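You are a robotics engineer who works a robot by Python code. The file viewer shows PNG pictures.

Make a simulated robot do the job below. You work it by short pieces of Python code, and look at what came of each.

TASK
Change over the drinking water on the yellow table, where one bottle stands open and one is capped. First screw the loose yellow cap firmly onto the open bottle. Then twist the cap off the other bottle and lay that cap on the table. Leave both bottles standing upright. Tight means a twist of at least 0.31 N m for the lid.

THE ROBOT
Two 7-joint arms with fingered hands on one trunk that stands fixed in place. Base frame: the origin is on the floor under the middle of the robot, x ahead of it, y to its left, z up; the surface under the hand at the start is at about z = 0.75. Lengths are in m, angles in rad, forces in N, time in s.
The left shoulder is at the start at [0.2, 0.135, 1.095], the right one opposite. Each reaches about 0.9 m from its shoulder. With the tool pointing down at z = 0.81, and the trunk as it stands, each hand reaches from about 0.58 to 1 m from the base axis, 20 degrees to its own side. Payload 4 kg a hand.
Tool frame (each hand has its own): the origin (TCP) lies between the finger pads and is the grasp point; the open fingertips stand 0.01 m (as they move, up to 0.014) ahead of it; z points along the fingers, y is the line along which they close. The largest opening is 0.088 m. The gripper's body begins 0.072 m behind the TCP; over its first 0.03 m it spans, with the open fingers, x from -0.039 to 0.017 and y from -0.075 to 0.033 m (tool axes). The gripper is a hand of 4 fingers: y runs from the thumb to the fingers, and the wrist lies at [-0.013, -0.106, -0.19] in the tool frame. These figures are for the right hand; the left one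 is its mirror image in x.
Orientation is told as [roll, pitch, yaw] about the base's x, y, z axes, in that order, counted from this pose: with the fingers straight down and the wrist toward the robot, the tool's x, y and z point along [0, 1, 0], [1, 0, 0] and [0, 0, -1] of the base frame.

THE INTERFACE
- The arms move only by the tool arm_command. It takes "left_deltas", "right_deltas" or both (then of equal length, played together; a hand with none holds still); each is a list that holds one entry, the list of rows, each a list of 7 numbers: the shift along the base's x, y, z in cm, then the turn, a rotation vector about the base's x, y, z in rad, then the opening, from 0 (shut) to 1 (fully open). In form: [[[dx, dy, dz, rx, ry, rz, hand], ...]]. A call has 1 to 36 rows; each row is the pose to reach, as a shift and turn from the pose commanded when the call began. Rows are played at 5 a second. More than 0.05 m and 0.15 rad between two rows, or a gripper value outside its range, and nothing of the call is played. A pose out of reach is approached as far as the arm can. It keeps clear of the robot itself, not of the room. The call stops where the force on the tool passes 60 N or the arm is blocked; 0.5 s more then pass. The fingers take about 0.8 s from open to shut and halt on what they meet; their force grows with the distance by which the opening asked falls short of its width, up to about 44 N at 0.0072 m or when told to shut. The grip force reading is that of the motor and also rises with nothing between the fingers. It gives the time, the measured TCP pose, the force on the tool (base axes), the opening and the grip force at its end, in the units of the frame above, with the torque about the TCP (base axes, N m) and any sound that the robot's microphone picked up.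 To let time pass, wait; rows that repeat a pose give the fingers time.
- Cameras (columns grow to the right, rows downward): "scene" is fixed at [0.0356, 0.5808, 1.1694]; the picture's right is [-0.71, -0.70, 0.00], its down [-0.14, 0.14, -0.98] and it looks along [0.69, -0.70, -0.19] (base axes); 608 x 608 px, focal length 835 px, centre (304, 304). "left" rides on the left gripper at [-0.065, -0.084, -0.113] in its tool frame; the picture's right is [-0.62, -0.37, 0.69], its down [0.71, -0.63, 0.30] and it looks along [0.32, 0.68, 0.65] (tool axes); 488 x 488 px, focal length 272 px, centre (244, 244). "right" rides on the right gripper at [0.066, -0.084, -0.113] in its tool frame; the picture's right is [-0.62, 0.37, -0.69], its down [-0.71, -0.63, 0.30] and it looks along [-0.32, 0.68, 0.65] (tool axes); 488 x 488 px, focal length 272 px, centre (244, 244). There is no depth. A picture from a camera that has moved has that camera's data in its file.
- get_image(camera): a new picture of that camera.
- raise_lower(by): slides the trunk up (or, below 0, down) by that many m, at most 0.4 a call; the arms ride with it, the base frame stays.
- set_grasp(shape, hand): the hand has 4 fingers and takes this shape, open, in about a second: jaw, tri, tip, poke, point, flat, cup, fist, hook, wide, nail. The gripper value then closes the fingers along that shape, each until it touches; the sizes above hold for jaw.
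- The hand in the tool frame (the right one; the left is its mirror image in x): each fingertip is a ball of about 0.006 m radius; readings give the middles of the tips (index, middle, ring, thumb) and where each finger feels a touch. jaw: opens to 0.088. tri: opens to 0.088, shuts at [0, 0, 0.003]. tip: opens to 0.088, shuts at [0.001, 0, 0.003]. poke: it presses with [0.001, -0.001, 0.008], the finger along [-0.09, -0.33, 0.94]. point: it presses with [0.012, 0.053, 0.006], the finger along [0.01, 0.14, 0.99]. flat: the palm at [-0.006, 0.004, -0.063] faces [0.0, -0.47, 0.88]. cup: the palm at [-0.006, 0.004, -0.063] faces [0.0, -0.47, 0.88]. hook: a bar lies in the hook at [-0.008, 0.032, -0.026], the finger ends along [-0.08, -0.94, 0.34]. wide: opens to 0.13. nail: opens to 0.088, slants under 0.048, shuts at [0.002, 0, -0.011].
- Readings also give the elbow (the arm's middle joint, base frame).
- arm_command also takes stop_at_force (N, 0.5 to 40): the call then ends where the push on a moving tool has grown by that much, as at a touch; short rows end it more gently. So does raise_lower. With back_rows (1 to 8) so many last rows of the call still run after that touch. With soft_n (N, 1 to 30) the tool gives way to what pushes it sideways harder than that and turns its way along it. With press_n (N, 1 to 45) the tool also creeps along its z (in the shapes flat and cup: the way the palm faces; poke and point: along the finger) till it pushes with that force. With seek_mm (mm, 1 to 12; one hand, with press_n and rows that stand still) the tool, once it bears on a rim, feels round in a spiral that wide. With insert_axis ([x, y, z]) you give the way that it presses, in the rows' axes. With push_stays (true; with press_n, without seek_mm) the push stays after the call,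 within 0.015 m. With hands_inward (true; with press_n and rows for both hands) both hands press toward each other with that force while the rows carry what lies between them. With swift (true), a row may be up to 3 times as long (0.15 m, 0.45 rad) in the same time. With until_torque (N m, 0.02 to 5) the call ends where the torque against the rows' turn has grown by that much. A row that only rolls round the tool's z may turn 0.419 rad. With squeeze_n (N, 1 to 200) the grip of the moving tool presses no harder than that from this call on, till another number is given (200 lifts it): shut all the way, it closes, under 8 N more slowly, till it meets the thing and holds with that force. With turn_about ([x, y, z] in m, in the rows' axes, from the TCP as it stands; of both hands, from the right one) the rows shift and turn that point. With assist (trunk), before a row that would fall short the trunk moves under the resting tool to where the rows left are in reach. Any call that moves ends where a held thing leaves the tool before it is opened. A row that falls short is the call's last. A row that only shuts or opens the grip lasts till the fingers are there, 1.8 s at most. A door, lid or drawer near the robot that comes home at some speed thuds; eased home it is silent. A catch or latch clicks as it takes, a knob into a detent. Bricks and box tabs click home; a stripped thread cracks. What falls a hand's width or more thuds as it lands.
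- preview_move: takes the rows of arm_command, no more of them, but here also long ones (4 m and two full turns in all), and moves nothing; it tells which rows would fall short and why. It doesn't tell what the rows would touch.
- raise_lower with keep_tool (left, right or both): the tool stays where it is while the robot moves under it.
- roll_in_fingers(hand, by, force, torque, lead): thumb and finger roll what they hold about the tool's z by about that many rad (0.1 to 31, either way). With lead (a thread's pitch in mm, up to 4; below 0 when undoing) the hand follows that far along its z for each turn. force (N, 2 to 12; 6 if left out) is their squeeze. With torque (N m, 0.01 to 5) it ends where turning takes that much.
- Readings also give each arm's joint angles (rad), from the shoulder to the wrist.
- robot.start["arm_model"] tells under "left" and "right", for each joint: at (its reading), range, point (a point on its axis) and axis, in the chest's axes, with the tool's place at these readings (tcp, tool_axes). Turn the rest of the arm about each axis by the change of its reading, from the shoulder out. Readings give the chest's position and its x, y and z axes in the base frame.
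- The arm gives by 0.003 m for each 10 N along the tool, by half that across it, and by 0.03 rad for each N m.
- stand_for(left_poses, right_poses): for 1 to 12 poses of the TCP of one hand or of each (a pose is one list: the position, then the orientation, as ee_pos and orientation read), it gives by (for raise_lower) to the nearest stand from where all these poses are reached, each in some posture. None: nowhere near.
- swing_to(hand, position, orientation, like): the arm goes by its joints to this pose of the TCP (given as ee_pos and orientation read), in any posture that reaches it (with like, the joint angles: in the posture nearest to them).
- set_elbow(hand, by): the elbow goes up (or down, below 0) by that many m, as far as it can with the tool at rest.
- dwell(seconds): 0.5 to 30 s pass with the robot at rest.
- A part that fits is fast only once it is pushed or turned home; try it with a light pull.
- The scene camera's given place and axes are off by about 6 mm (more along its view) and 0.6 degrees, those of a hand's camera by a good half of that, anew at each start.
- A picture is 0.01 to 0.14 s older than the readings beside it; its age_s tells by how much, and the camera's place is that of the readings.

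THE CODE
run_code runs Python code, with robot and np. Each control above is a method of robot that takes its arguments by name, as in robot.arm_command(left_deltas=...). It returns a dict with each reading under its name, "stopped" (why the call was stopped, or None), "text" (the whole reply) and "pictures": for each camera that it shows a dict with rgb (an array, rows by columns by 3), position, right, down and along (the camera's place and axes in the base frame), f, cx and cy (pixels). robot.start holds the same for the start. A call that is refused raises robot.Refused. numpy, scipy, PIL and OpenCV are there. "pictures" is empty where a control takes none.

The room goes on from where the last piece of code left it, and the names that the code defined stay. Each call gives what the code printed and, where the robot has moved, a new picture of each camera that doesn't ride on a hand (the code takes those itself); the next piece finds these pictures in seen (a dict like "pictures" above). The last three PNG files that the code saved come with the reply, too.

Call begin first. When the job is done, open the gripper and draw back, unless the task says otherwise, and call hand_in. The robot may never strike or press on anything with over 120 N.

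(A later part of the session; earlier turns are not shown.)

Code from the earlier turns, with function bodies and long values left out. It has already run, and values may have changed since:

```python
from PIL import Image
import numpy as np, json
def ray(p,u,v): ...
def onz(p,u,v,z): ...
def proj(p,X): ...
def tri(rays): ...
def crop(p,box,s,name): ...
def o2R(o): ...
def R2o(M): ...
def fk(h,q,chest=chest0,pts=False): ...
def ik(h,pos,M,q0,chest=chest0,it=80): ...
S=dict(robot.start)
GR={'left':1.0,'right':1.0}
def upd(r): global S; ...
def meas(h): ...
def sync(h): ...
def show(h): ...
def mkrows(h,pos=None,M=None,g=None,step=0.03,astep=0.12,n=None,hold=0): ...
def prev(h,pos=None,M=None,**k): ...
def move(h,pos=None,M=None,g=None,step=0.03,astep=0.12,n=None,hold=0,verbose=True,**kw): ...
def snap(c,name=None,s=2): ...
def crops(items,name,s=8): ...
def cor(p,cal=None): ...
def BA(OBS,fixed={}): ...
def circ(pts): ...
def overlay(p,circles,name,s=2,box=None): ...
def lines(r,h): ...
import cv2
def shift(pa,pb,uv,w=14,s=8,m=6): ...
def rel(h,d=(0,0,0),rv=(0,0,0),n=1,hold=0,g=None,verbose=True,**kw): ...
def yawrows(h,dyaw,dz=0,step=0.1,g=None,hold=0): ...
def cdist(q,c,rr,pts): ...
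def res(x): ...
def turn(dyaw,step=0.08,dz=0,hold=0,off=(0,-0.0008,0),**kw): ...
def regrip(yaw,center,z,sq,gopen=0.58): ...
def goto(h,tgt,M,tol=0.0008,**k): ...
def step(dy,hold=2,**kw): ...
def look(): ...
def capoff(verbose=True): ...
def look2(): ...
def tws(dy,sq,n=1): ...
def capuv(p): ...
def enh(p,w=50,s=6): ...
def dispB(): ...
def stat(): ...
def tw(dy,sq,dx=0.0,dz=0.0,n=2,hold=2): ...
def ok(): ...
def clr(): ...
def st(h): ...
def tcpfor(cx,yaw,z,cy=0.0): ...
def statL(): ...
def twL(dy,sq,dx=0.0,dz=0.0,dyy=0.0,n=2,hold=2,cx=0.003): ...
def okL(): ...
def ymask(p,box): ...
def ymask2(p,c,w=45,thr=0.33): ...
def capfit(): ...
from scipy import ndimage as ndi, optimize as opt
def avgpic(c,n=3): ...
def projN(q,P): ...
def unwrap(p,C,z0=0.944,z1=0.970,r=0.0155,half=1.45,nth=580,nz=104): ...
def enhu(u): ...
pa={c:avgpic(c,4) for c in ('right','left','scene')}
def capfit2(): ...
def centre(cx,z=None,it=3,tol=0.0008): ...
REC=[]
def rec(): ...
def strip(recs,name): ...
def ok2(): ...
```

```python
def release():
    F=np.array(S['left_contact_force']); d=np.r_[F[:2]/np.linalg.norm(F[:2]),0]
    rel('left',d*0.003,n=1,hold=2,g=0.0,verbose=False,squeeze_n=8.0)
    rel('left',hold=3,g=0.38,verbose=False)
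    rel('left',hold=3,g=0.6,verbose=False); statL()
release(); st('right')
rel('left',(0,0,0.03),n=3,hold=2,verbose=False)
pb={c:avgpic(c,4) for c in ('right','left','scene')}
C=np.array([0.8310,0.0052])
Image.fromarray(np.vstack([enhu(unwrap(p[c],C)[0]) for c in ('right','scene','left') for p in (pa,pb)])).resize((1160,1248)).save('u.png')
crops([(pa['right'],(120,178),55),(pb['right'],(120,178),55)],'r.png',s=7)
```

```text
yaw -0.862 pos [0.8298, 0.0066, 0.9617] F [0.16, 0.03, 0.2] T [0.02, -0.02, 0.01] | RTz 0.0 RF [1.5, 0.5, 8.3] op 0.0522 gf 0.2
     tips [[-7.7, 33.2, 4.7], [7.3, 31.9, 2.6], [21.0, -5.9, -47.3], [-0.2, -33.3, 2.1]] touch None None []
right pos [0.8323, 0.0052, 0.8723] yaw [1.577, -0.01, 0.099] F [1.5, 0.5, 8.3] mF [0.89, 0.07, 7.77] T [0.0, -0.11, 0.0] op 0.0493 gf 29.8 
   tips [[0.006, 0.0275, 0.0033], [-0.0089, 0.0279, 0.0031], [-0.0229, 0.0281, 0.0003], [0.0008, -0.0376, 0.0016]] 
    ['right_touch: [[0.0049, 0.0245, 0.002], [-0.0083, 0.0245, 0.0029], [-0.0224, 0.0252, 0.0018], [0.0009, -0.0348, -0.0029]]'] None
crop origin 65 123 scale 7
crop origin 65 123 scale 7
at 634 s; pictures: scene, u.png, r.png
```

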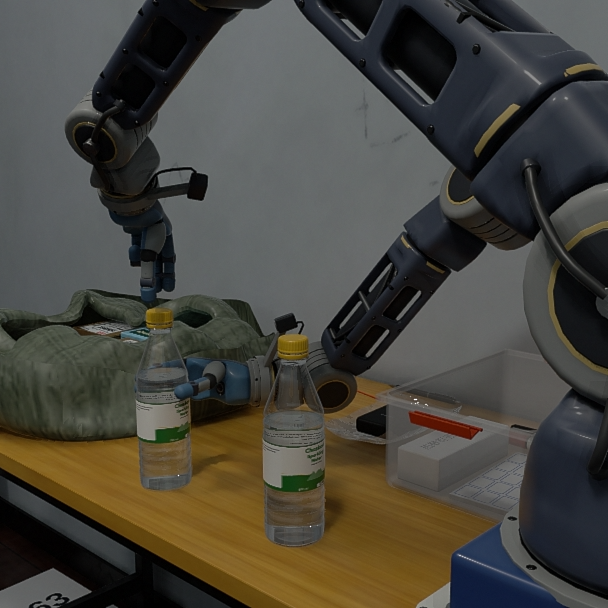

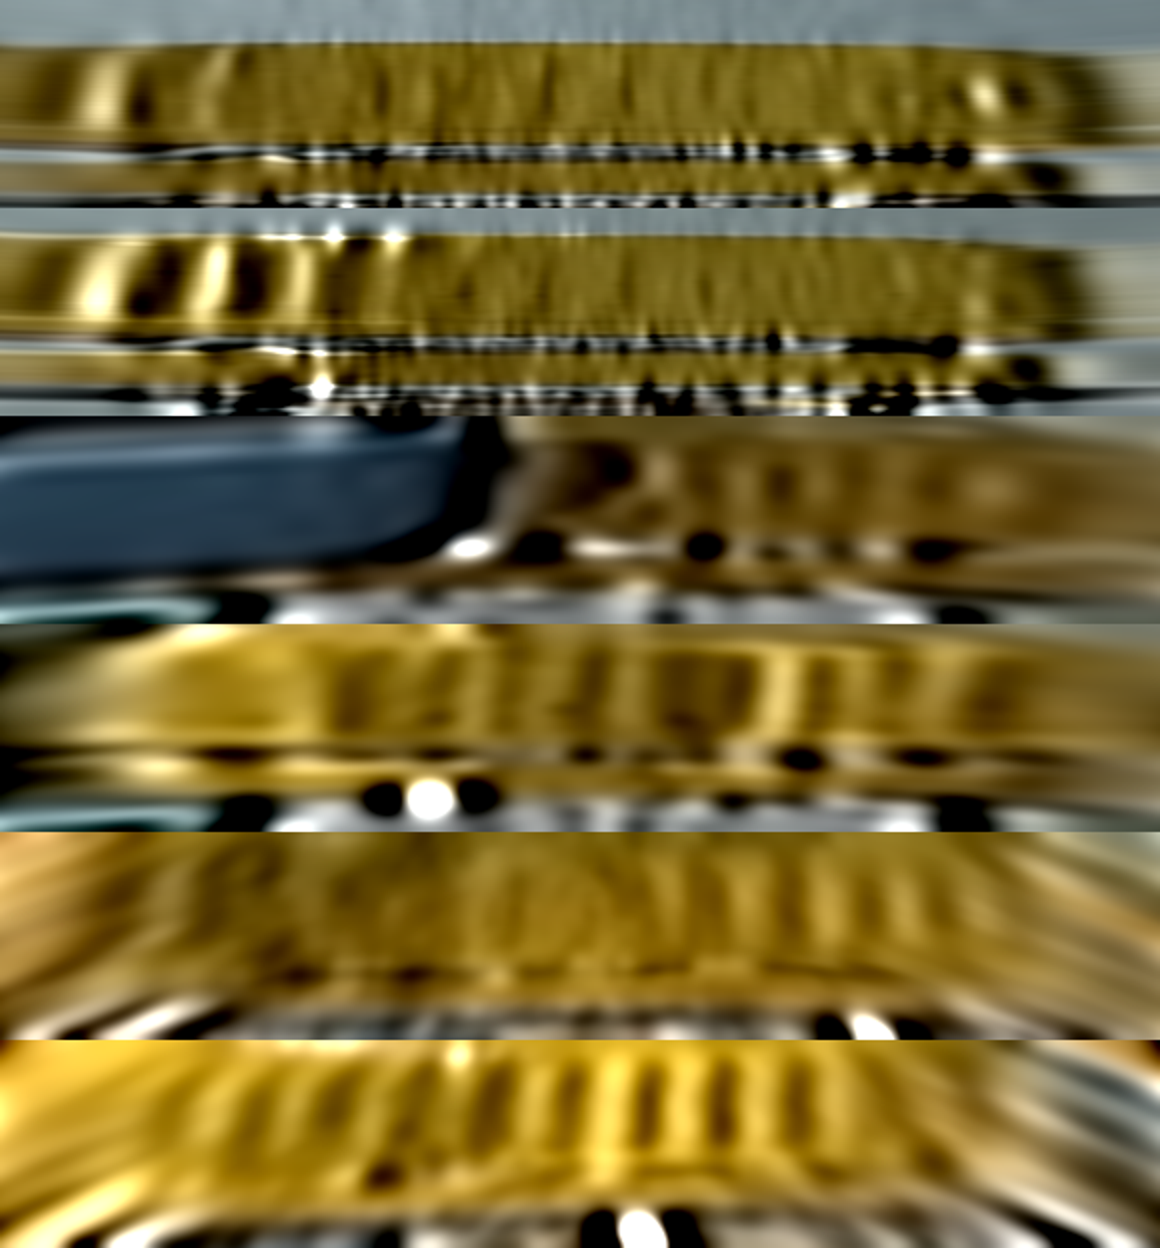

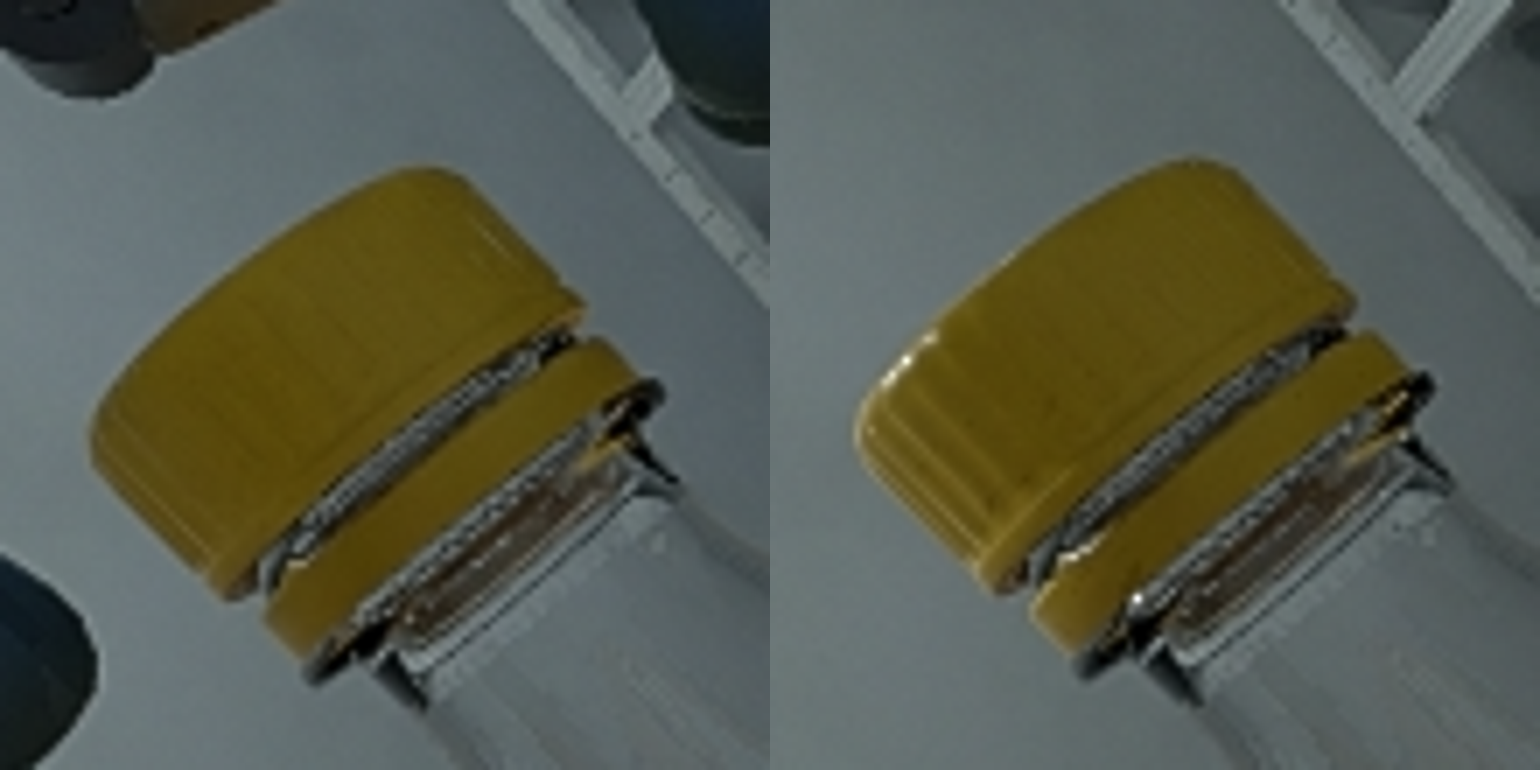

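```python
C=np.array([0.8310,0.0052])
Image.fromarray(np.vstack([enhu(unwrap(d['pr'],C)[0])[10:95] for d in REC])).resize((1160,170*len(REC))).save('u.png')
def cr(p,box,s,gain=1.0):
    a=np.clip(p['f32']*gain,0,255).astype(np.uint8); im=Image.fromarray(a).crop(box); return np.array(im.resize((im.width*s,im.height*s),Image.BICUBIC))
idx=[0,3,6,7,8]
Image.fromarray(np.vstack([np.hstack([cr(REC[i]['pl'],(200,220,340,360),3,1.5) for i in idx[:4]]),np.hstack([cr(REC[i]['pr'],(50,100,190,240),3,1.7) for i in idx[:4]]),np.hstack([cr(REC[i]['ps'],(125,345,209,429),5,1.5) for i in idx[:4]])])).save('l.png')
print([d['left_orientation'][2] for d in REC])
```

```text
[-1.099, -1.062, -1.022, -0.978, -0.946, -0.908, -0.871, -0.873, -0.857]
at 634 s; pictures: u.png, l.png
```

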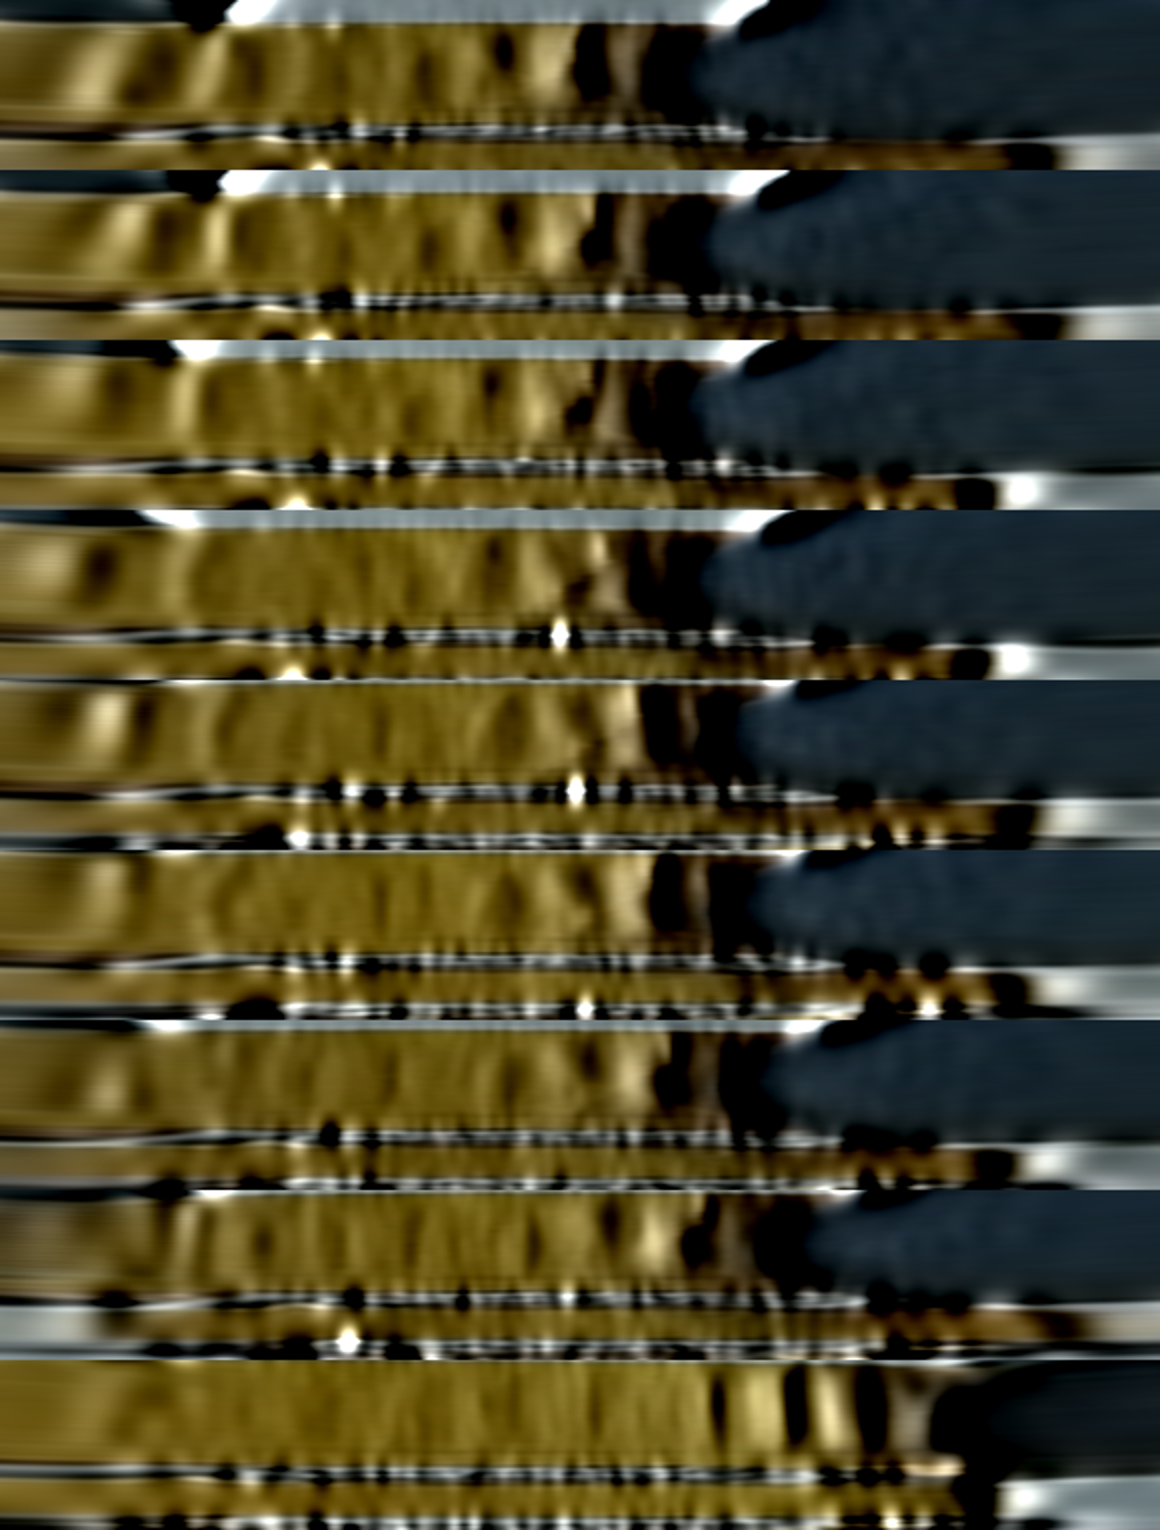

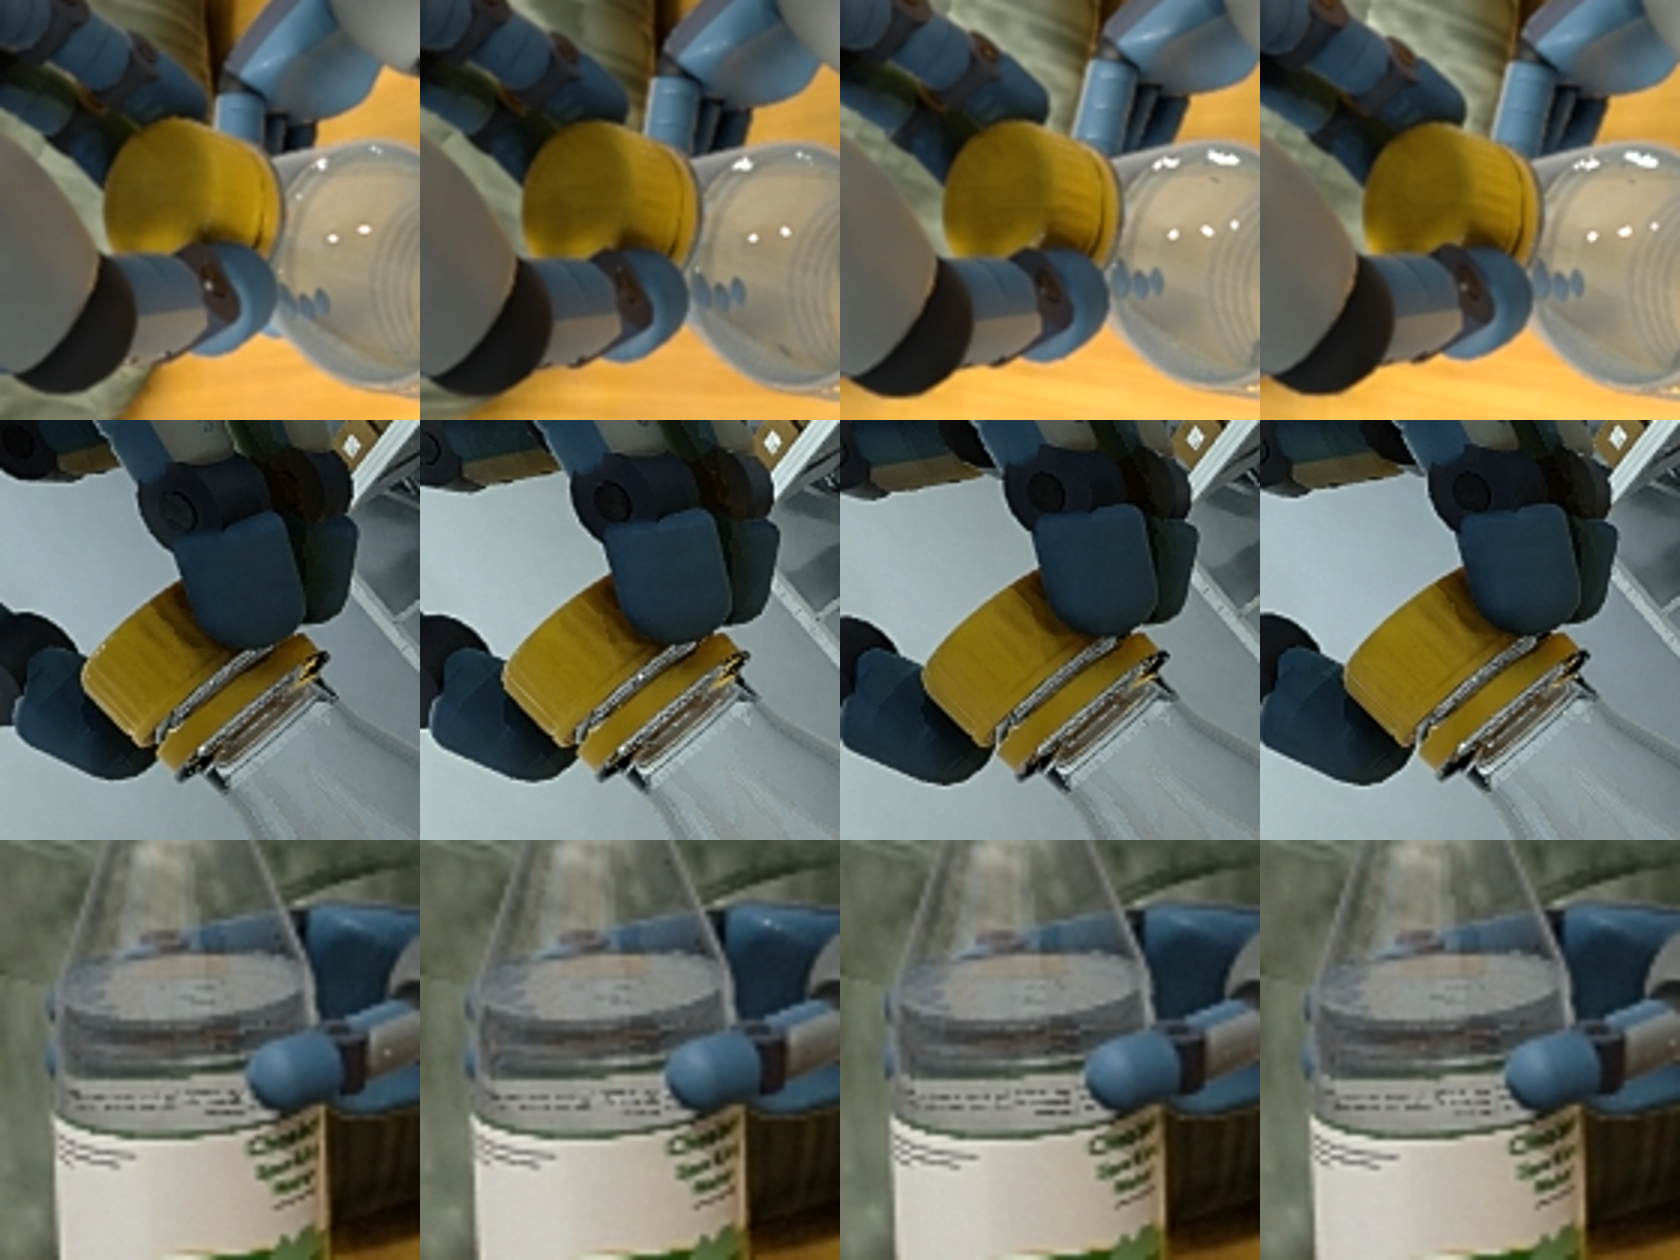

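```python
CB=np.array([0.8272,0.0055])
p,M=tcpfor(0.0,-1.0,0.9645); goto('left',p,M,step=0.008,astep=0.1,stop_at_force=3)
centre(0.0,0.9645,it=2)
twL(0,10,hold=5,cx=0)
for i in range(7):
    twL(0,10,dz=-0.001,n=1,hold=2,cx=0)
    if not okL() or S['left_ee_pos'][2]<0.9595: break
```

```text
left t 637.0 pos [0.8268, 0.0055, 0.9646] ori [0.002, 0.0, -0.999] F [-0.6, 0.1, 0.6] T [0.01, -0.02, -0.02] open 0.0522 gf 0.1 q [0.019, 0.843, 0.133, 1.319, 0.674, 0.698, -1.414] stop None
yaw -0.999 pos [0.8269, 0.0052, 0.9647] F [0.62, -0.9, -0.02] T [0.02, 0.01, -0.01] | RTz -0.06 RF [-0.3, 1.5, 8.3] op 0.0254 gf 3.1
     tips [[-6.6, 17.5, 3.9], [7.3, 19.2, 3.2], [20.9, -5.7, -50.0], [-1.4, -21.1, 2.8]] touch [[-4.7, 14.0, 3.7], [6.4, 15.1, 3.5], '-', [0.1, -16.3, 1.9]] None []
   cap in tool [ 0.0023 -0.0006] [ 0.0027 -0.0009] [ 0.0018 -0.0002]
yaw -0.999 pos [0.8264, 0.0072, 0.9637] F [0.42, -0.67, 0.03] T [-0.03, -0.03, 0.01] | RTz 0.01 RF [-0.2, 1.2, 6.5] op 0.0275 gf 2.6
     tips [[-8.1, 22.5, 3.6], [7.2, 19.6, 3.6], [20.9, -5.2, -51.5], [0.1, -19.0, 2.6]] touch [[-6.5, 16.7, 3.0], [6.3, 16.4, 2.7], '-', [-0.9, -14.6, 1.9]] None []
   cap in tool [-0.0023  0.0018] [-0.0041  0.0017] [-0.0005  0.0019]
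yaw -0.999 pos [0.8265, 0.0072, 0.9635] F [1.05, -0.77, -0.05] T [0.02, -0.02, -0.02] | RTz -0.03 RF [0.6, 1.2, 6.4] op 0.0259 gf 7.2
     tips [[-7.9, 20.7, 2.9], [7.8, 18.7, 4.1], [20.5, -4.2, -55.1], [0.5, -18.4, 2.0]] touch [[-6.2, 16.8, 2.7], [6.3, 15.2, 4.4], '-', [-1.3, -14.0, 2.1]] None []
yaw -0.999 pos [0.8284, 0.0063, 0.9639] F [0.28, 0.32, 1.77] T [-0.03, 0.0, -0.02] | RTz 0.02 RF [-0.9, -0.5, 6.8] op 0.0259 gf 7.5
     tips [[-7.9, 20.7, 2.9], [6.5, 17.6, 3.3], [20.5, -4.2, -55.1], [0.5, -18.4, 2.0]] touch [[-5.7, 16.0, 3.8], [6.2, 14.9, 3.3], '-', [-1.0, -13.8, 2.1]] None []
yaw -0.999 pos [0.8282, 0.0062, 0.9634] F [0.71, 0.78, 2.31] T [-0.05, -0.04, -0.07] | RTz 0.04 RF [-0.2, 0.2, 6.5] op 0.0268 gf 10.2
     tips [[-7.9, 20.7, 2.9], [6.5, 17.6, 3.3], [20.5, -4.2, -55.1], [0.5, -18.4, 2.0]] touch [[-5.8, 15.6, 2.6], [5.8, 15.2, 2.3], '-', [-0.4, -14.2, 0.5]] None []
yaw -0.999 pos [0.8273, 0.0066, 0.9632] F [0.18, 0.09, 2.46] T [-0.01, 0.02, -0.03] | RTz 0.01 RF [0.6, 0.1, 6.8] op 0.0269 gf 9.2
     tips [[-7.9, 20.7, 2.9], [6.5, 17.6, 3.3], [20.5, -4.2, -55.1], [0.5, -18.4, 2.0]] touch [[-6.1, 15.9, 2.1], [6.1, 14.9, 3.5], '-', [0.2, -14.6, 1.6]] None []
yaw -0.999 pos [0.8275, 0.0067, 0.9629] F [-0.48, 0.07, 4.35] T [-0.03, -0.02, 0.0] | RTz 0.0 RF [0.2, 0.5, 6.4] op 0.0271 gf 9.7
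     tips [[-7.9, 20.7, 2.9], [6.5, 17.6, 3.3], [20.5, -4.2, -55.1], [0.5, -18.4, 2.0]] touch [[-6.3, 16.3, 2.6], [5.9, 15.1, 3.5], '-', [-0.1, -14.1, 2.2]] None []
yaw -0.999 pos [0.8298, 0.0071, 0.9626] F [0.62, 0.42, 6.14] T [-0.03, 0.0, -0.02] | RTz 0.02 RF [-0.2, -0.1, 6.0] op 0.0272 gf 10.2
     tips [[-7.9, 20.7, 2.9], [6.5, 17.6, 3.3], [20.5, -4.2, -55.1], [0.5, -18.4, 2.0]] touch [[-6.5, 16.8, 3.3], [5.9, 14.8, 2.5], '-', [0.6, -14.2, 1.9]] None []
yaw -0.999 pos [0.83, 0.0069, 0.9623] F [-0.03, 0.5, 7.92] T [-0.02, 0.03, 0.0] | RTz 0.05 RF [-0.4, 0.7, 6.2] op 0.0274 gf 10.3
     tips [[-7.9, 20.7, 2.9], [6.5, 17.6, 3.3], [20.5, -4.2, -55.1], [0.5, -18.4, 2.0]] touch [[-6.1, 16.9, 3.1], [4.9, 14.7, 2.7], '-', [0.0, -14.1, 2.4]] None []
yaw -0.999 pos [0.8302, 0.0067, 0.9622] F [-0.09, 0.61, 7.87] T [-0.03, -0.02, 0.02] | RTz 0.02 RF [1.3, 0.2, 6.5] op 0.0274 gf 10.2
     tips [[-7.9, 20.7, 2.9], [6.5, 17.6, 3.3], [20.5, -4.2, -55.1], [0.5, -18.4, 2.0]] touch [[-6.3, 16.5, 2.9], [6.2, 15.0, 3.4], '-', [-0.3, -13.9, 2.0]] None []
at 651 s; pictures: scene
```

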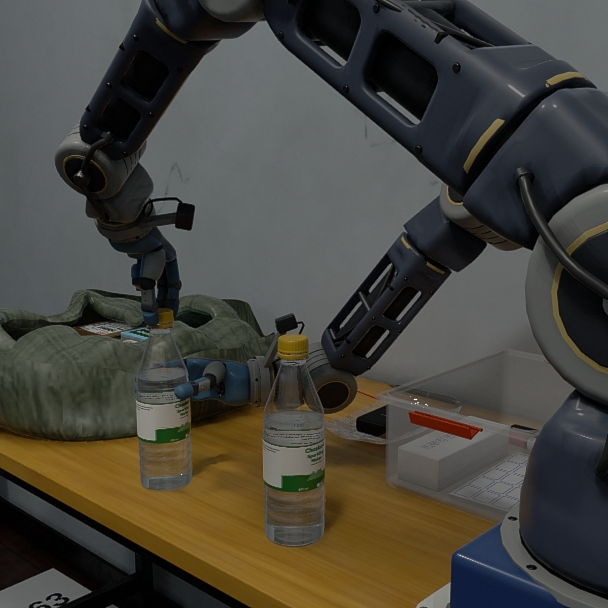

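```python
for i in range(8):
    twL(0,10,dz=-0.0012,n=1,hold=2,cx=0)
    if not okL() or S['left_ee_pos'][2]<0.9585 or S['left_mean force'][2]>25: break
pr=snap('right'); crops([(pr,(120,178),70)],'r.png',s=6)
```

```text
yaw -0.999 pos [0.8287, 0.0056, 0.9611] F [0.19, 0.11, 10.99] T [-0.04, -0.03, -0.05] | RTz 0.03 RF [-0.4, 0.1, 7.6] op 0.0267 gf 9.8
     tips [[-7.9, 20.7, 2.9], [8.6, 18.7, 3.3], [20.5, -4.2, -55.1], [0.5, -18.4, 2.0]] touch [[-5.3, 15.1, 2.6], [7.1, 15.3, 2.8], '-', [0.1, -14.2, 1.6]] None []
yaw -0.999 pos [0.8286, 0.0056, 0.9606] F [-0.06, 0.26, 12.75] T [0.0, 0.01, 0.0] | RTz 0.04 RF [0.2, -0.1, 7.3] op 0.0267 gf 9.4
     tips [[-7.9, 20.7, 2.9], [8.6, 18.7, 3.3], [20.5, -4.2, -55.1], [0.5, -18.4, 2.0]] touch [[-5.8, 15.3, 2.7], [7.7, 14.5, 3.0], '-', [-0.1, -14.2, 1.5]] None []
yaw -0.999 pos [0.829, 0.0061, 0.9598] F [-0.58, -0.07, 13.11] T [-0.03, -0.02, -0.02] | RTz 0.04 RF [-0.4, 0.3, 8.1] op 0.0267 gf 9.9
     tips [[-7.9, 20.7, 2.9], [8.6, 18.7, 3.3], [20.5, -4.2, -55.1], [0.5, -18.4, 2.0]] touch [[-5.6, 16.3, 2.6], [7.3, 14.5, 1.9], '-', [-1.1, -14.3, 2.3]] None []
yaw -0.999 pos [0.829, 0.0062, 0.9596] F [0.23, -0.22, 13.23] T [-0.01, -0.01, 0.0] | RTz 0.06 RF [0.6, -0.3, 7.5] op 0.0266 gf 9.9
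     tips [[-7.9, 20.7, 2.9], [8.6, 18.7, 3.3], [20.5, -4.2, -55.1], [0.5, -18.4, 2.0]] touch [[-6.5, 16.2, 2.7], [6.8, 14.9, 2.8], '-', [0.3, -14.0, 3.1]] None []
yaw -0.999 pos [0.8286, 0.0071, 0.9578] F [-1.11, 0.17, 13.4] T [-0.02, -0.04, -0.03] | RTz 0.01 RF [0.8, 0.7, 7.0] op 0.0257 gf 10.2
     tips [[-7.9, 20.7, 2.9], [8.6, 18.7, 3.3], [20.5, -4.2, -55.1], [0.5, -18.4, 2.0]] touch [[-5.6, 16.3, 2.4], [7.2, 16.1, 2.7], '-', [-0.3, -14.0, 2.3]] None []
pic 205 right
crop origin 50 108 scale 6
at 655 s; pictures: scene, r.png
```

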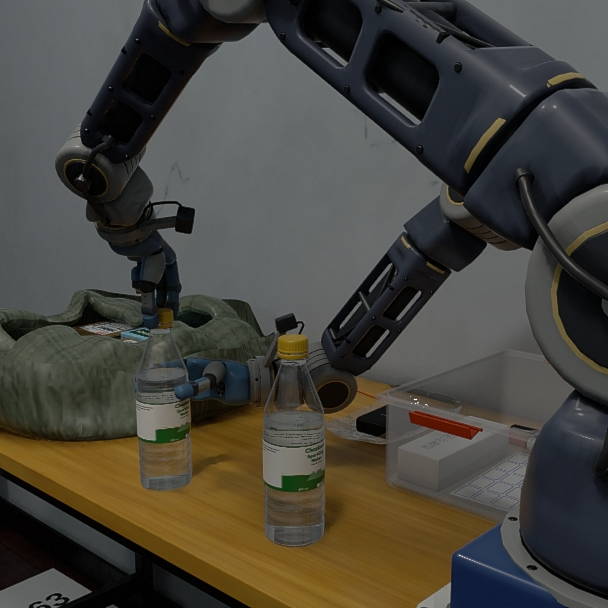

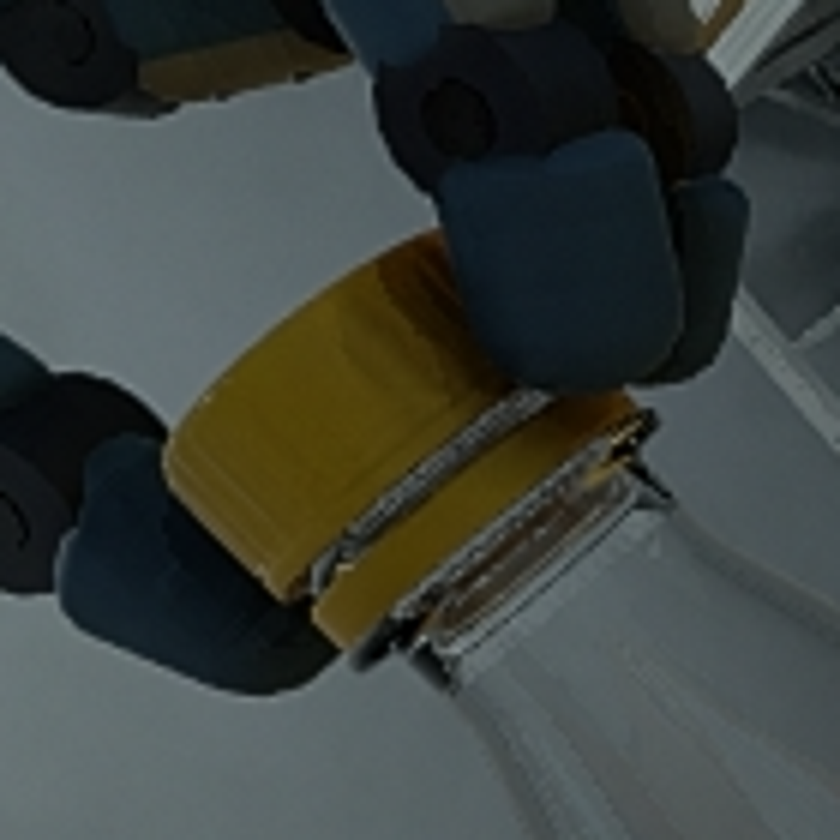

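```python
twL(0,10,dz=0.004,n=2,hold=2,cx=0)
rel('left',hold=3,g=0.45,verbose=False)
rel('left',(0,0,0.9640-S['left_ee_pos'][2]),hold=3,verbose=False)
centre(0.0,0.9638,it=2)
twL(0,30,hold=12,cx=0)
for i in range(12):
    twL(0,30,dz=-0.002,n=1,hold=2,cx=0)
    if not ok2() or S['left_ee_pos'][2]<0.9590 or S['left_mean force'][2]>45: break
```

```text
yaw -1.001 pos [0.8284, 0.0058, 0.9596] F [-0.65, 0.39, 7.69] T [-0.03, 0.0, 0.01] | RTz 0.03 RF [0.4, 0.3, 7.5] op 0.0253 gf 9.9
     tips [[-7.9, 20.7, 2.9], [8.3, 17.4, 4.0], [20.5, -4.2, -55.1], [0.5, -18.4, 2.0]] touch [[-5.8, 17.7, 3.0], [7.1, 15.1, 3.8], '-', [0.3, -14.2, 1.8]] None []
yaw -1.001 pos [0.8279, 0.0067, 0.9595] F [0.88, -1.0, -0.06] T [0.02, 0.01, 0.03] | RTz 0.01 RF [-0.1, 0.9, 7.5] op 0.0262 gf 3.2
     tips [[-6.8, 20.2, 2.8], [7.1, 18.8, 3.3], [21.0, -5.8, -50.4], [-0.3, -20.8, 1.3]] touch [[-6.0, 15.7, 3.1], [5.7, 15.4, 2.9], '-', [0.9, -15.4, 2.2]] None []
   cap in tool [-0.0011  0.0004] [-0.0018 -0.    ] [-0.0003  0.0008]
yaw -1.001 pos [0.8267, 0.0049, 0.9626] F [0.87, -0.89, 0.12] T [-0.02, -0.02, 0.0] | RTz -0.02 RF [-0.9, -0.1, 7.8] op 0.0259 gf 3.3
     tips [[-6.5, 18.7, 3.9], [7.6, 19.7, 3.3], [20.6, -5.3, -51.4], [-0.5, -20.0, 2.1]] touch [[-5.0, 14.9, 4.4], [5.7, 15.4, 2.7], '-', [0.0, -15.6, 2.1]] None []
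   cap in tool [0.0014 0.0003] [0.0019 0.0002] [0.0009 0.0003]
yaw -1.001 pos [0.8268, 0.0051, 0.9623] F [1.34, -1.17, 0.13] T [-0.07, -0.06, -0.09] | RTz 0.06 RF [-1.1, -0.1, 7.7] op 0.0195 gf 30.1
     tips [[-6.9, 16.5, 3.3], [10.4, 16.9, 2.9], [20.8, -4.0, -54.9], [-0.7, -18.0, 2.1]] touch [[-5.9, 14.3, 3.0], [8.7, 14.3, 3.4], '-', [0.2, -14.7, 2.4]] None []
yaw -1.001 pos [0.8283, 0.0069, 0.963] F [0.22, -0.71, 3.03] T [-0.05, -0.04, -0.03] | RTz 0.08 RF [0.3, 0.0, 6.6] op 0.0196 gf 30.7
     tips [[-6.9, 16.5, 3.3], [10.4, 16.9, 2.9], [20.8, -4.0, -54.9], [-0.7, -18.0, 2.1]] touch [[-5.4, 14.4, 3.0], [7.7, 14.3, 3.2], '-', [-0.2, -14.7, 1.7]] None []
yaw -1.000 pos [0.8285, 0.0069, 0.9627] F [-0.23, -0.24, 5.9] T [-0.04, -0.08, -0.03] | RTz 0.03 RF [-0.3, 0.7, 6.6] op 0.0197 gf 29.9
     tips [[-6.9, 16.5, 3.3], [7.9, 16.9, 3.5], [20.8, -4.0, -54.9], [0.8, -18.2, 2.0]] touch [[-4.7, 15.4, 2.6], [7.1, 14.4, 2.8], '-', [0.0, -15.2, 2.0]] None []
yaw -1.000 pos [0.8272, 0.0058, 0.9608] F [-0.68, -0.33, 8.63] T [0.02, -0.03, -0.03] | RTz 0.06 RF [-0.1, 1.3, 6.8] op 0.02 gf 30.6
     tips [[-6.9, 16.5, 3.3], [7.9, 16.9, 3.5], [20.8, -4.0, -54.9], [0.8, -18.2, 2.0]] touch [[-4.6, 14.7, 3.2], [7.0, 13.8, 2.9], '-', [0.0, -15.2, 2.1]] None []
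yaw -1.000 pos [0.8274, 0.006, 0.9605] F [-0.65, -0.89, 11.05] T [-0.02, -0.02, 0.0] | RTz 0.02 RF [0.9, 0.1, 7.2] op 0.0202 gf 29.9
     tips [[-6.9, 16.5, 3.3], [7.9, 16.9, 3.5], [20.8, -4.0, -54.9], [0.8, -18.2, 2.0]] touch [[-5.0, 15.2, 3.9], [7.6, 14.2, 3.1], '-', [-0.5, -15.5, 1.8]] None []
yaw -0.996 pos [0.8289, 0.0059, 0.961] F [-0.91, -0.17, 14.42] T [-0.01, -0.02, 0.11] | RTz -0.05 RF [0.0, 0.7, 7.5] op 0.0194 gf 29.9
     tips [[-10.0, 16.7, 3.3], [8.0, 16.3, 3.3], [20.8, -4.0, -54.9], [0.2, -17.2, 2.7]] touch [[-7.1, 15.0, 3.1], [7.0, 15.0, 3.2], '-', [0.1, -15.1, 2.7]] None []
yaw -0.993 pos [0.8288, 0.0058, 0.9608] F [-0.25, 1.18, 16.18] T [-0.01, -0.01, 0.14] | RTz -0.07 RF [0.0, -0.4, 6.5] op 0.0194 gf 30.3
     tips [[-10.0, 16.7, 3.3], [8.0, 16.3, 3.3], [20.8, -4.0, -54.9], [0.2, -17.2, 2.7]] touch [[-9.5, 13.8, 2.4], [6.8, 14.0, 2.8], '-', [0.2, -15.5, 1.9]] None []
yaw -0.996 pos [0.8291, 0.0059, 0.9593] F [-0.09, 1.28, 19.19] T [0.02, 0.02, 0.13] | RTz -0.03 RF [0.3, -0.1, 7.8] op 0.0194 gf 30.1
     tips [[-11.2, 16.0, 2.2], [8.0, 16.3, 3.3], [20.8, -4.0, -54.9], [0.2, -17.2, 2.7]] touch [[-9.0, 13.4, 2.6], [7.6, 13.5, 2.8], '-', [-1.6, -15.5, 1.8]] None []
yaw -0.996 pos [0.8294, 0.0058, 0.9589] F [-1.01, 1.83, 22.27] T [0.0, 0.04, 0.04] | RTz -0.03 RF [0.8, 0.5, 7.2] op 0.0194 gf 30.2
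     tips [[-11.2, 16.0, 2.2], [8.0, 16.3, 3.3], [20.8, -4.0, -54.9], [0.2, -17.2, 2.7]] touch [[-8.4, 13.6, 2.1], [6.3, 13.1, 1.9], '-', [-1.6, -15.2, 1.8]] None []
at 674 s; pictures: scene
```

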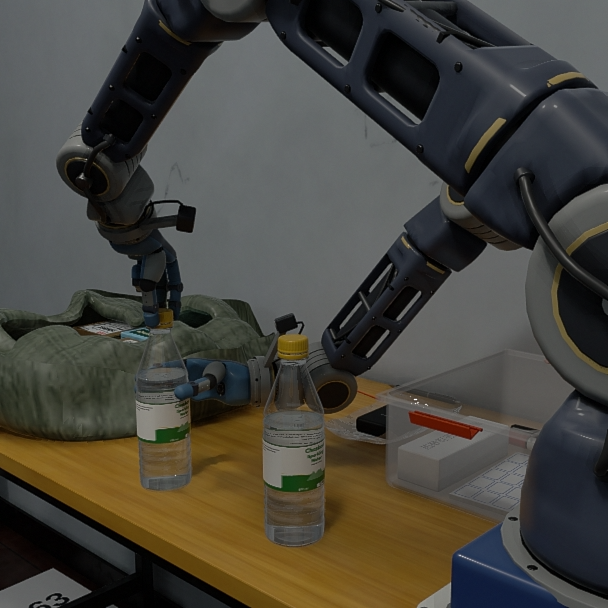

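```python
for i in range(5):
    twL(0,30,dz=-0.0015,n=1,hold=2,cx=0)
    if not ok2() or S['left_ee_pos'][2]<0.9562 or S['left_mean force'][2]>42: break
pr=snap('right'); crops([(pr,(120,178),70)],'r.png',s=6)
Fz=S['left_mean force'][2]
twL(0,30,dz=Fz*0.0005,n=3,hold=2,cx=0)
```

```text
yaw -0.996 pos [0.8295, 0.0059, 0.9593] F [-1.86, 2.45, 24.78] T [-0.02, 0.04, 0.02] | RTz -0.03 RF [-0.1, 0.7, 6.9] op 0.0195 gf 30.1
     tips [[-11.2, 16.0, 2.2], [7.1, 15.7, 2.0], [20.8, -4.0, -54.9], [0.2, -17.2, 2.7]] touch [[-8.9, 13.0, 3.6], [6.8, 12.1, 0.9], '-', [-1.3, -15.8, 2.0]] None []
yaw -0.997 pos [0.8297, 0.0062, 0.9588] F [-2.74, 0.83, 26.54] T [-0.05, 0.06, 0.06] | RTz 0.0 RF [0.3, 0.1, 5.8] op 0.0195 gf 30.2
     tips [[-11.2, 16.0, 2.2], [8.0, 15.0, 1.7], [20.8, -4.0, -54.9], [-1.1, -17.7, 1.8]] touch [[-8.5, 12.9, 2.9], [6.9, 13.3, 2.7], '-', [-1.0, -15.6, 1.5]] None []
yaw -0.997 pos [0.83, 0.0057, 0.9577] F [-2.27, 2.13, 27.93] T [-0.02, 0.02, 0.0] | RTz -0.03 RF [2.1, -0.2, 7.5] op 0.02 gf 29.8
     tips [[-10.9, 14.6, 3.3], [8.0, 15.0, 1.7], [20.8, -4.0, -54.9], [-0.2, -19.4, 2.0]] touch [[-9.7, 13.1, 2.7], [6.9, 13.3, 2.3], '-', [-0.8, -15.8, 2.0]] None []
yaw -0.997 pos [0.8293, 0.006, 0.9574] F [-2.08, 1.98, 29.3] T [-0.03, 0.01, 0.01] | RTz -0.01 RF [0.7, 0.3, 6.3] op 0.0197 gf 30.0
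     tips [[-10.9, 14.6, 3.3], [8.0, 15.0, 1.7], [20.8, -4.0, -54.9], [-0.2, -19.4, 2.0]] touch [[-8.5, 12.8, 3.3], [7.2, 12.1, 1.1], '-', [-0.6, -16.2, 2.0]] None []
yaw -0.997 pos [0.8294, 0.0059, 0.957] F [-1.78, 1.47, 30.0] T [-0.03, 0.03, 0.02] | RTz -0.01 RF [1.0, 0.2, 6.2] op 0.0201 gf 29.9
     tips [[-10.9, 14.6, 3.3], [8.7, 15.1, 1.1], [20.8, -4.0, -54.9], [-0.2, -19.4, 2.0]] touch [[-8.6, 12.5, 2.2], [7.0, 12.7, 1.0], '-', [0.1, -16.2, 1.8]] None []
pic 206 right
crop origin 50 108 scale 6
yaw -0.997 pos [0.8276, 0.0049, 0.9589] F [2.67, -0.45, 7.57] T [-0.06, -0.05, 0.04] | RTz -0.03 RF [-0.9, -0.3, 5.5] op 0.0194 gf 30.8
     tips [[-10.7, 16.8, 3.2], [8.0, 14.2, 1.4], [20.8, -4.0, -54.9], [-0.2, -19.4, 2.0]] touch [[-9.6, 12.6, 2.8], [7.6, 13.5, 1.1], '-', [-0.7, -15.7, 1.9]] None []
at 679 s; pictures: scene, r.png
```

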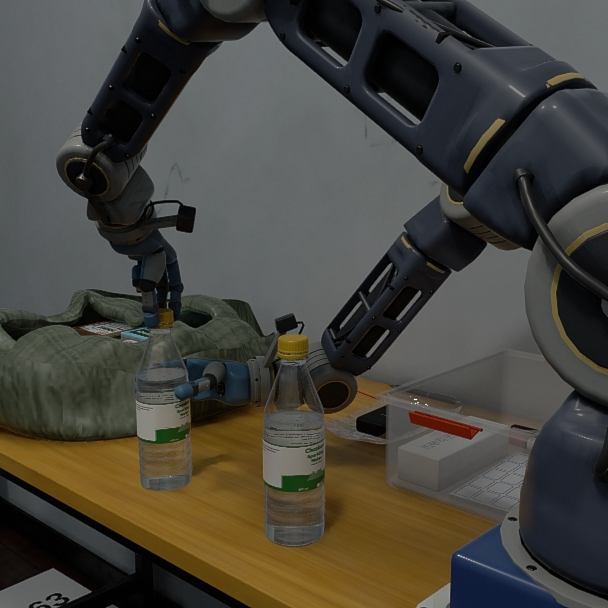

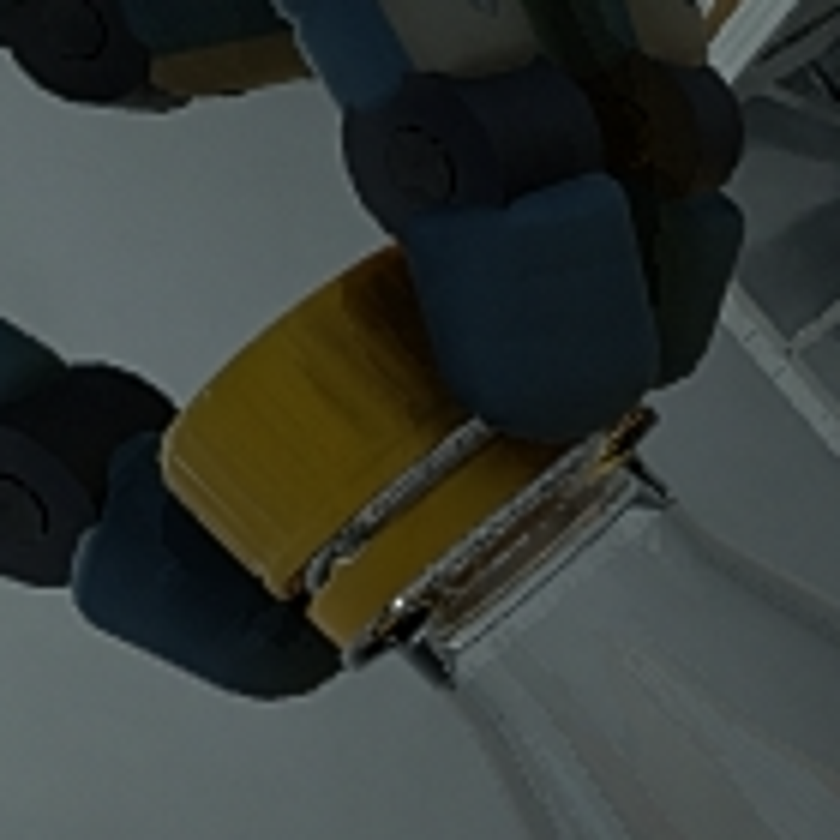

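```python
rel('left',(0,0,0.003),hold=2,g=0.0,verbose=False,squeeze_n=10.0)
rel('left',hold=3,g=0.38,verbose=False); rel('left',hold=3,g=0.62,verbose=False); statL()
rel('left',(0,0,0.05),n=4,hold=1,verbose=False); sync('left')
move('left',[0.80,0.10,1.04],o2R([0,0,0.3]),step=0.02,astep=0.1)
move('left',[0.80,0.10,1.04],o2R([0,0,0.7]),step=0.02,astep=0.1)
print(S['left_elbow'])
SH={}
for sh in ['hook','fist','cup','flat','nail','wide']:
    upd(robot.set_grasp(shape=sh,hand='left')); GR['left']=1.0
    for g in (1.0,0.5,0.0):
        rel('left',hold=5,g=g,verbose=False,squeeze_n=20.0)
        SH[sh,g]=(avgpic('scene',1),np.array(S['left_fingertips']),meas('left'))
        print(sh,g,(np.array(S['left_fingertips'])*1000).round(0).tolist(),S['left_opening'],S['left_grasp_force'])
upd(robot.set_grasp(shape='jaw',hand='left')); GR['left']=1.0
for g in (1.0,0.5,0.0):
    rel('left',hold=5,g=g,verbose=False,squeeze_n=20.0); SH['jaw',g]=(avgpic('scene',1),np.array(S['left_fingertips']),meas('left'))
rel('left',hold=4,g=0.7,verbose=False)
u,v=proj(cor(SH['jaw',1.0][0]),np.array([0.80,0.10,1.075])); u=int(u);v=int(v)
Image.fromarray(np.vstack([np.hstack([cr(SH[sh,g][0],(u-90,v-75,u+90,v+65),2,1.6) for sh in ['hook','fist','cup','nail','jaw']]) for g in (1.0,0.5,0.0)])).save('sh.png')
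```

```text
yaw -1.002 pos [0.8273, 0.0051, 0.9597] F [-0.04, -0.08, 0.19] T [0.01, -0.01, 0.04] | RTz 0.03 RF [0.0, 0.6, 5.7] op 0.0534 gf 0.0
     tips [[-7.9, 33.0, 2.8], [6.4, 33.5, 2.7], [21.3, -6.8, -47.5], [0.5, -34.5, 1.9]] touch None None []
left t 687.6 pos [0.7998, 0.1014, 1.0409] ori [-0.002, -0.004, 0.303] F [-0.1, 0.0, 0.1] T [0.0, 0.03, 0.02] open 0.0534 gf 0.0 q [-0.653, 0.656, -0.805, 1.655, 0.546, 0.414, -0.024] stop None
left t 688.9 pos [0.8001, 0.103, 1.0411] ori [-0.004, 0.002, 0.705] F [0.2, -0.5, 0.4] T [-0.01, 0.01, 0.01] open 0.0534 gf 0.2 q [-0.859, 0.881, -1.152, 1.56, 0.565, 0.649, 0.442] stop None
[0.4128, -0.0601, 1.3077]
hook 1.0 [[-8.0, 27.0, -14.0], [9.0, 31.0, -9.0], [24.0, 26.0, -13.0], [-43.0, 40.0, -35.0]] 0.0397 0.0
hook 0.5 [[-6.0, 9.0, -28.0], [10.0, 10.0, -24.0], [23.0, 7.0, -28.0], [-41.0, 41.0, -35.0]] 0.0201 0.0
hook 0.0 [[-7.0, 1.0, -50.0], [8.0, 1.0, -49.0], [23.0, -0.0, -51.0], [-33.0, 45.0, -36.0]] 0.0 20.0
fist 1.0 [[-5.0, -5.0, -49.0], [8.0, -6.0, -48.0], [21.0, -8.0, -53.0], [-17.0, 15.0, -16.0]] 0.0 0.0
fist 0.5 [[-5.0, -5.0, -49.0], [8.0, -6.0, -48.0], [21.0, -8.0, -53.0], [-17.0, 15.0, -16.0]] 0.0 0.2
fist 0.0 [[-5.0, -5.0, -49.0], [8.0, -6.0, -48.0], [21.0, -8.0, -53.0], [-17.0, 15.0, -16.0]] 0.0 0.1
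cup 1.0 [[-16.0, 83.0, -23.0], [8.0, 91.0, -19.0], [32.0, 84.0, -24.0], [-45.0, 34.0, -29.0]] 0.0599 0.0
cup 0.5 [[-15.0, 71.0, -10.0], [8.0, 76.0, -3.0], [29.0, 71.0, -10.0], [-45.0, 34.0, -29.0]] 0.0339 0.0
cup 0.0 [[-6.0, 6.0, -7.0], [8.0, 59.0, 4.0], [23.0, 4.0, -5.0], [-38.0, 39.0, -32.0]] 0.0 20.0
flat 1.0 [[-10.0, 82.0, -20.0], [10.0, 89.0, -17.0], [28.0, 82.0, -20.0], [-34.0, 47.0, -40.0]] 0.0 0.0
flat 0.5 [[-10.0, 82.0, -20.0], [10.0, 89.0, -17.0], [28.0, 82.0, -20.0], [-34.0, 47.0, -40.0]] 0.0 0.1
flat 0.0 [[-10.0, 82.0, -20.0], [10.0, 89.0, -17.0], [28.0, 82.0, -20.0], [-34.0, 47.0, -40.0]] 0.0 0.0
nail 1.0 [[-0.0, 50.0, 2.0], [7.0, -3.0, -39.0], [21.0, -6.0, -46.0], [-0.0, -50.0, 2.0]] 0.0766 0.1
nail 0.5 [[0.0, 28.0, -12.0], [7.0, -3.0, -39.0], [21.0, -6.0, -46.0], [-0.0, -29.0, -11.0]] 0.044 0.1
nail 0.0 [[-4.0, 2.0, -11.0], [7.0, -3.0, -46.0], [21.0, -6.0, -52.0], [-2.0, -6.0, -12.0]] 0.0 19.7
wide 1.0 [[-5.0, 70.0, -12.0], [9.0, 71.0, -11.0], [24.0, 71.0, -14.0], [0.0, -71.0, -13.0]] 0.1295 0.1
wide 0.5 [[-6.0, 38.0, 4.0], [9.0, 39.0, 3.0], [23.0, 38.0, 1.0], [0.0, -39.0, 3.0]] 0.0673 0.1
wide 0.0 [[-5.0, -1.0, 4.0], [11.0, 1.0, 3.0], [23.0, 2.0, 0.0], [2.0, 2.0, 0.0]] 0.0 19.8
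at 753 s; pictures: scene, sh.png
```

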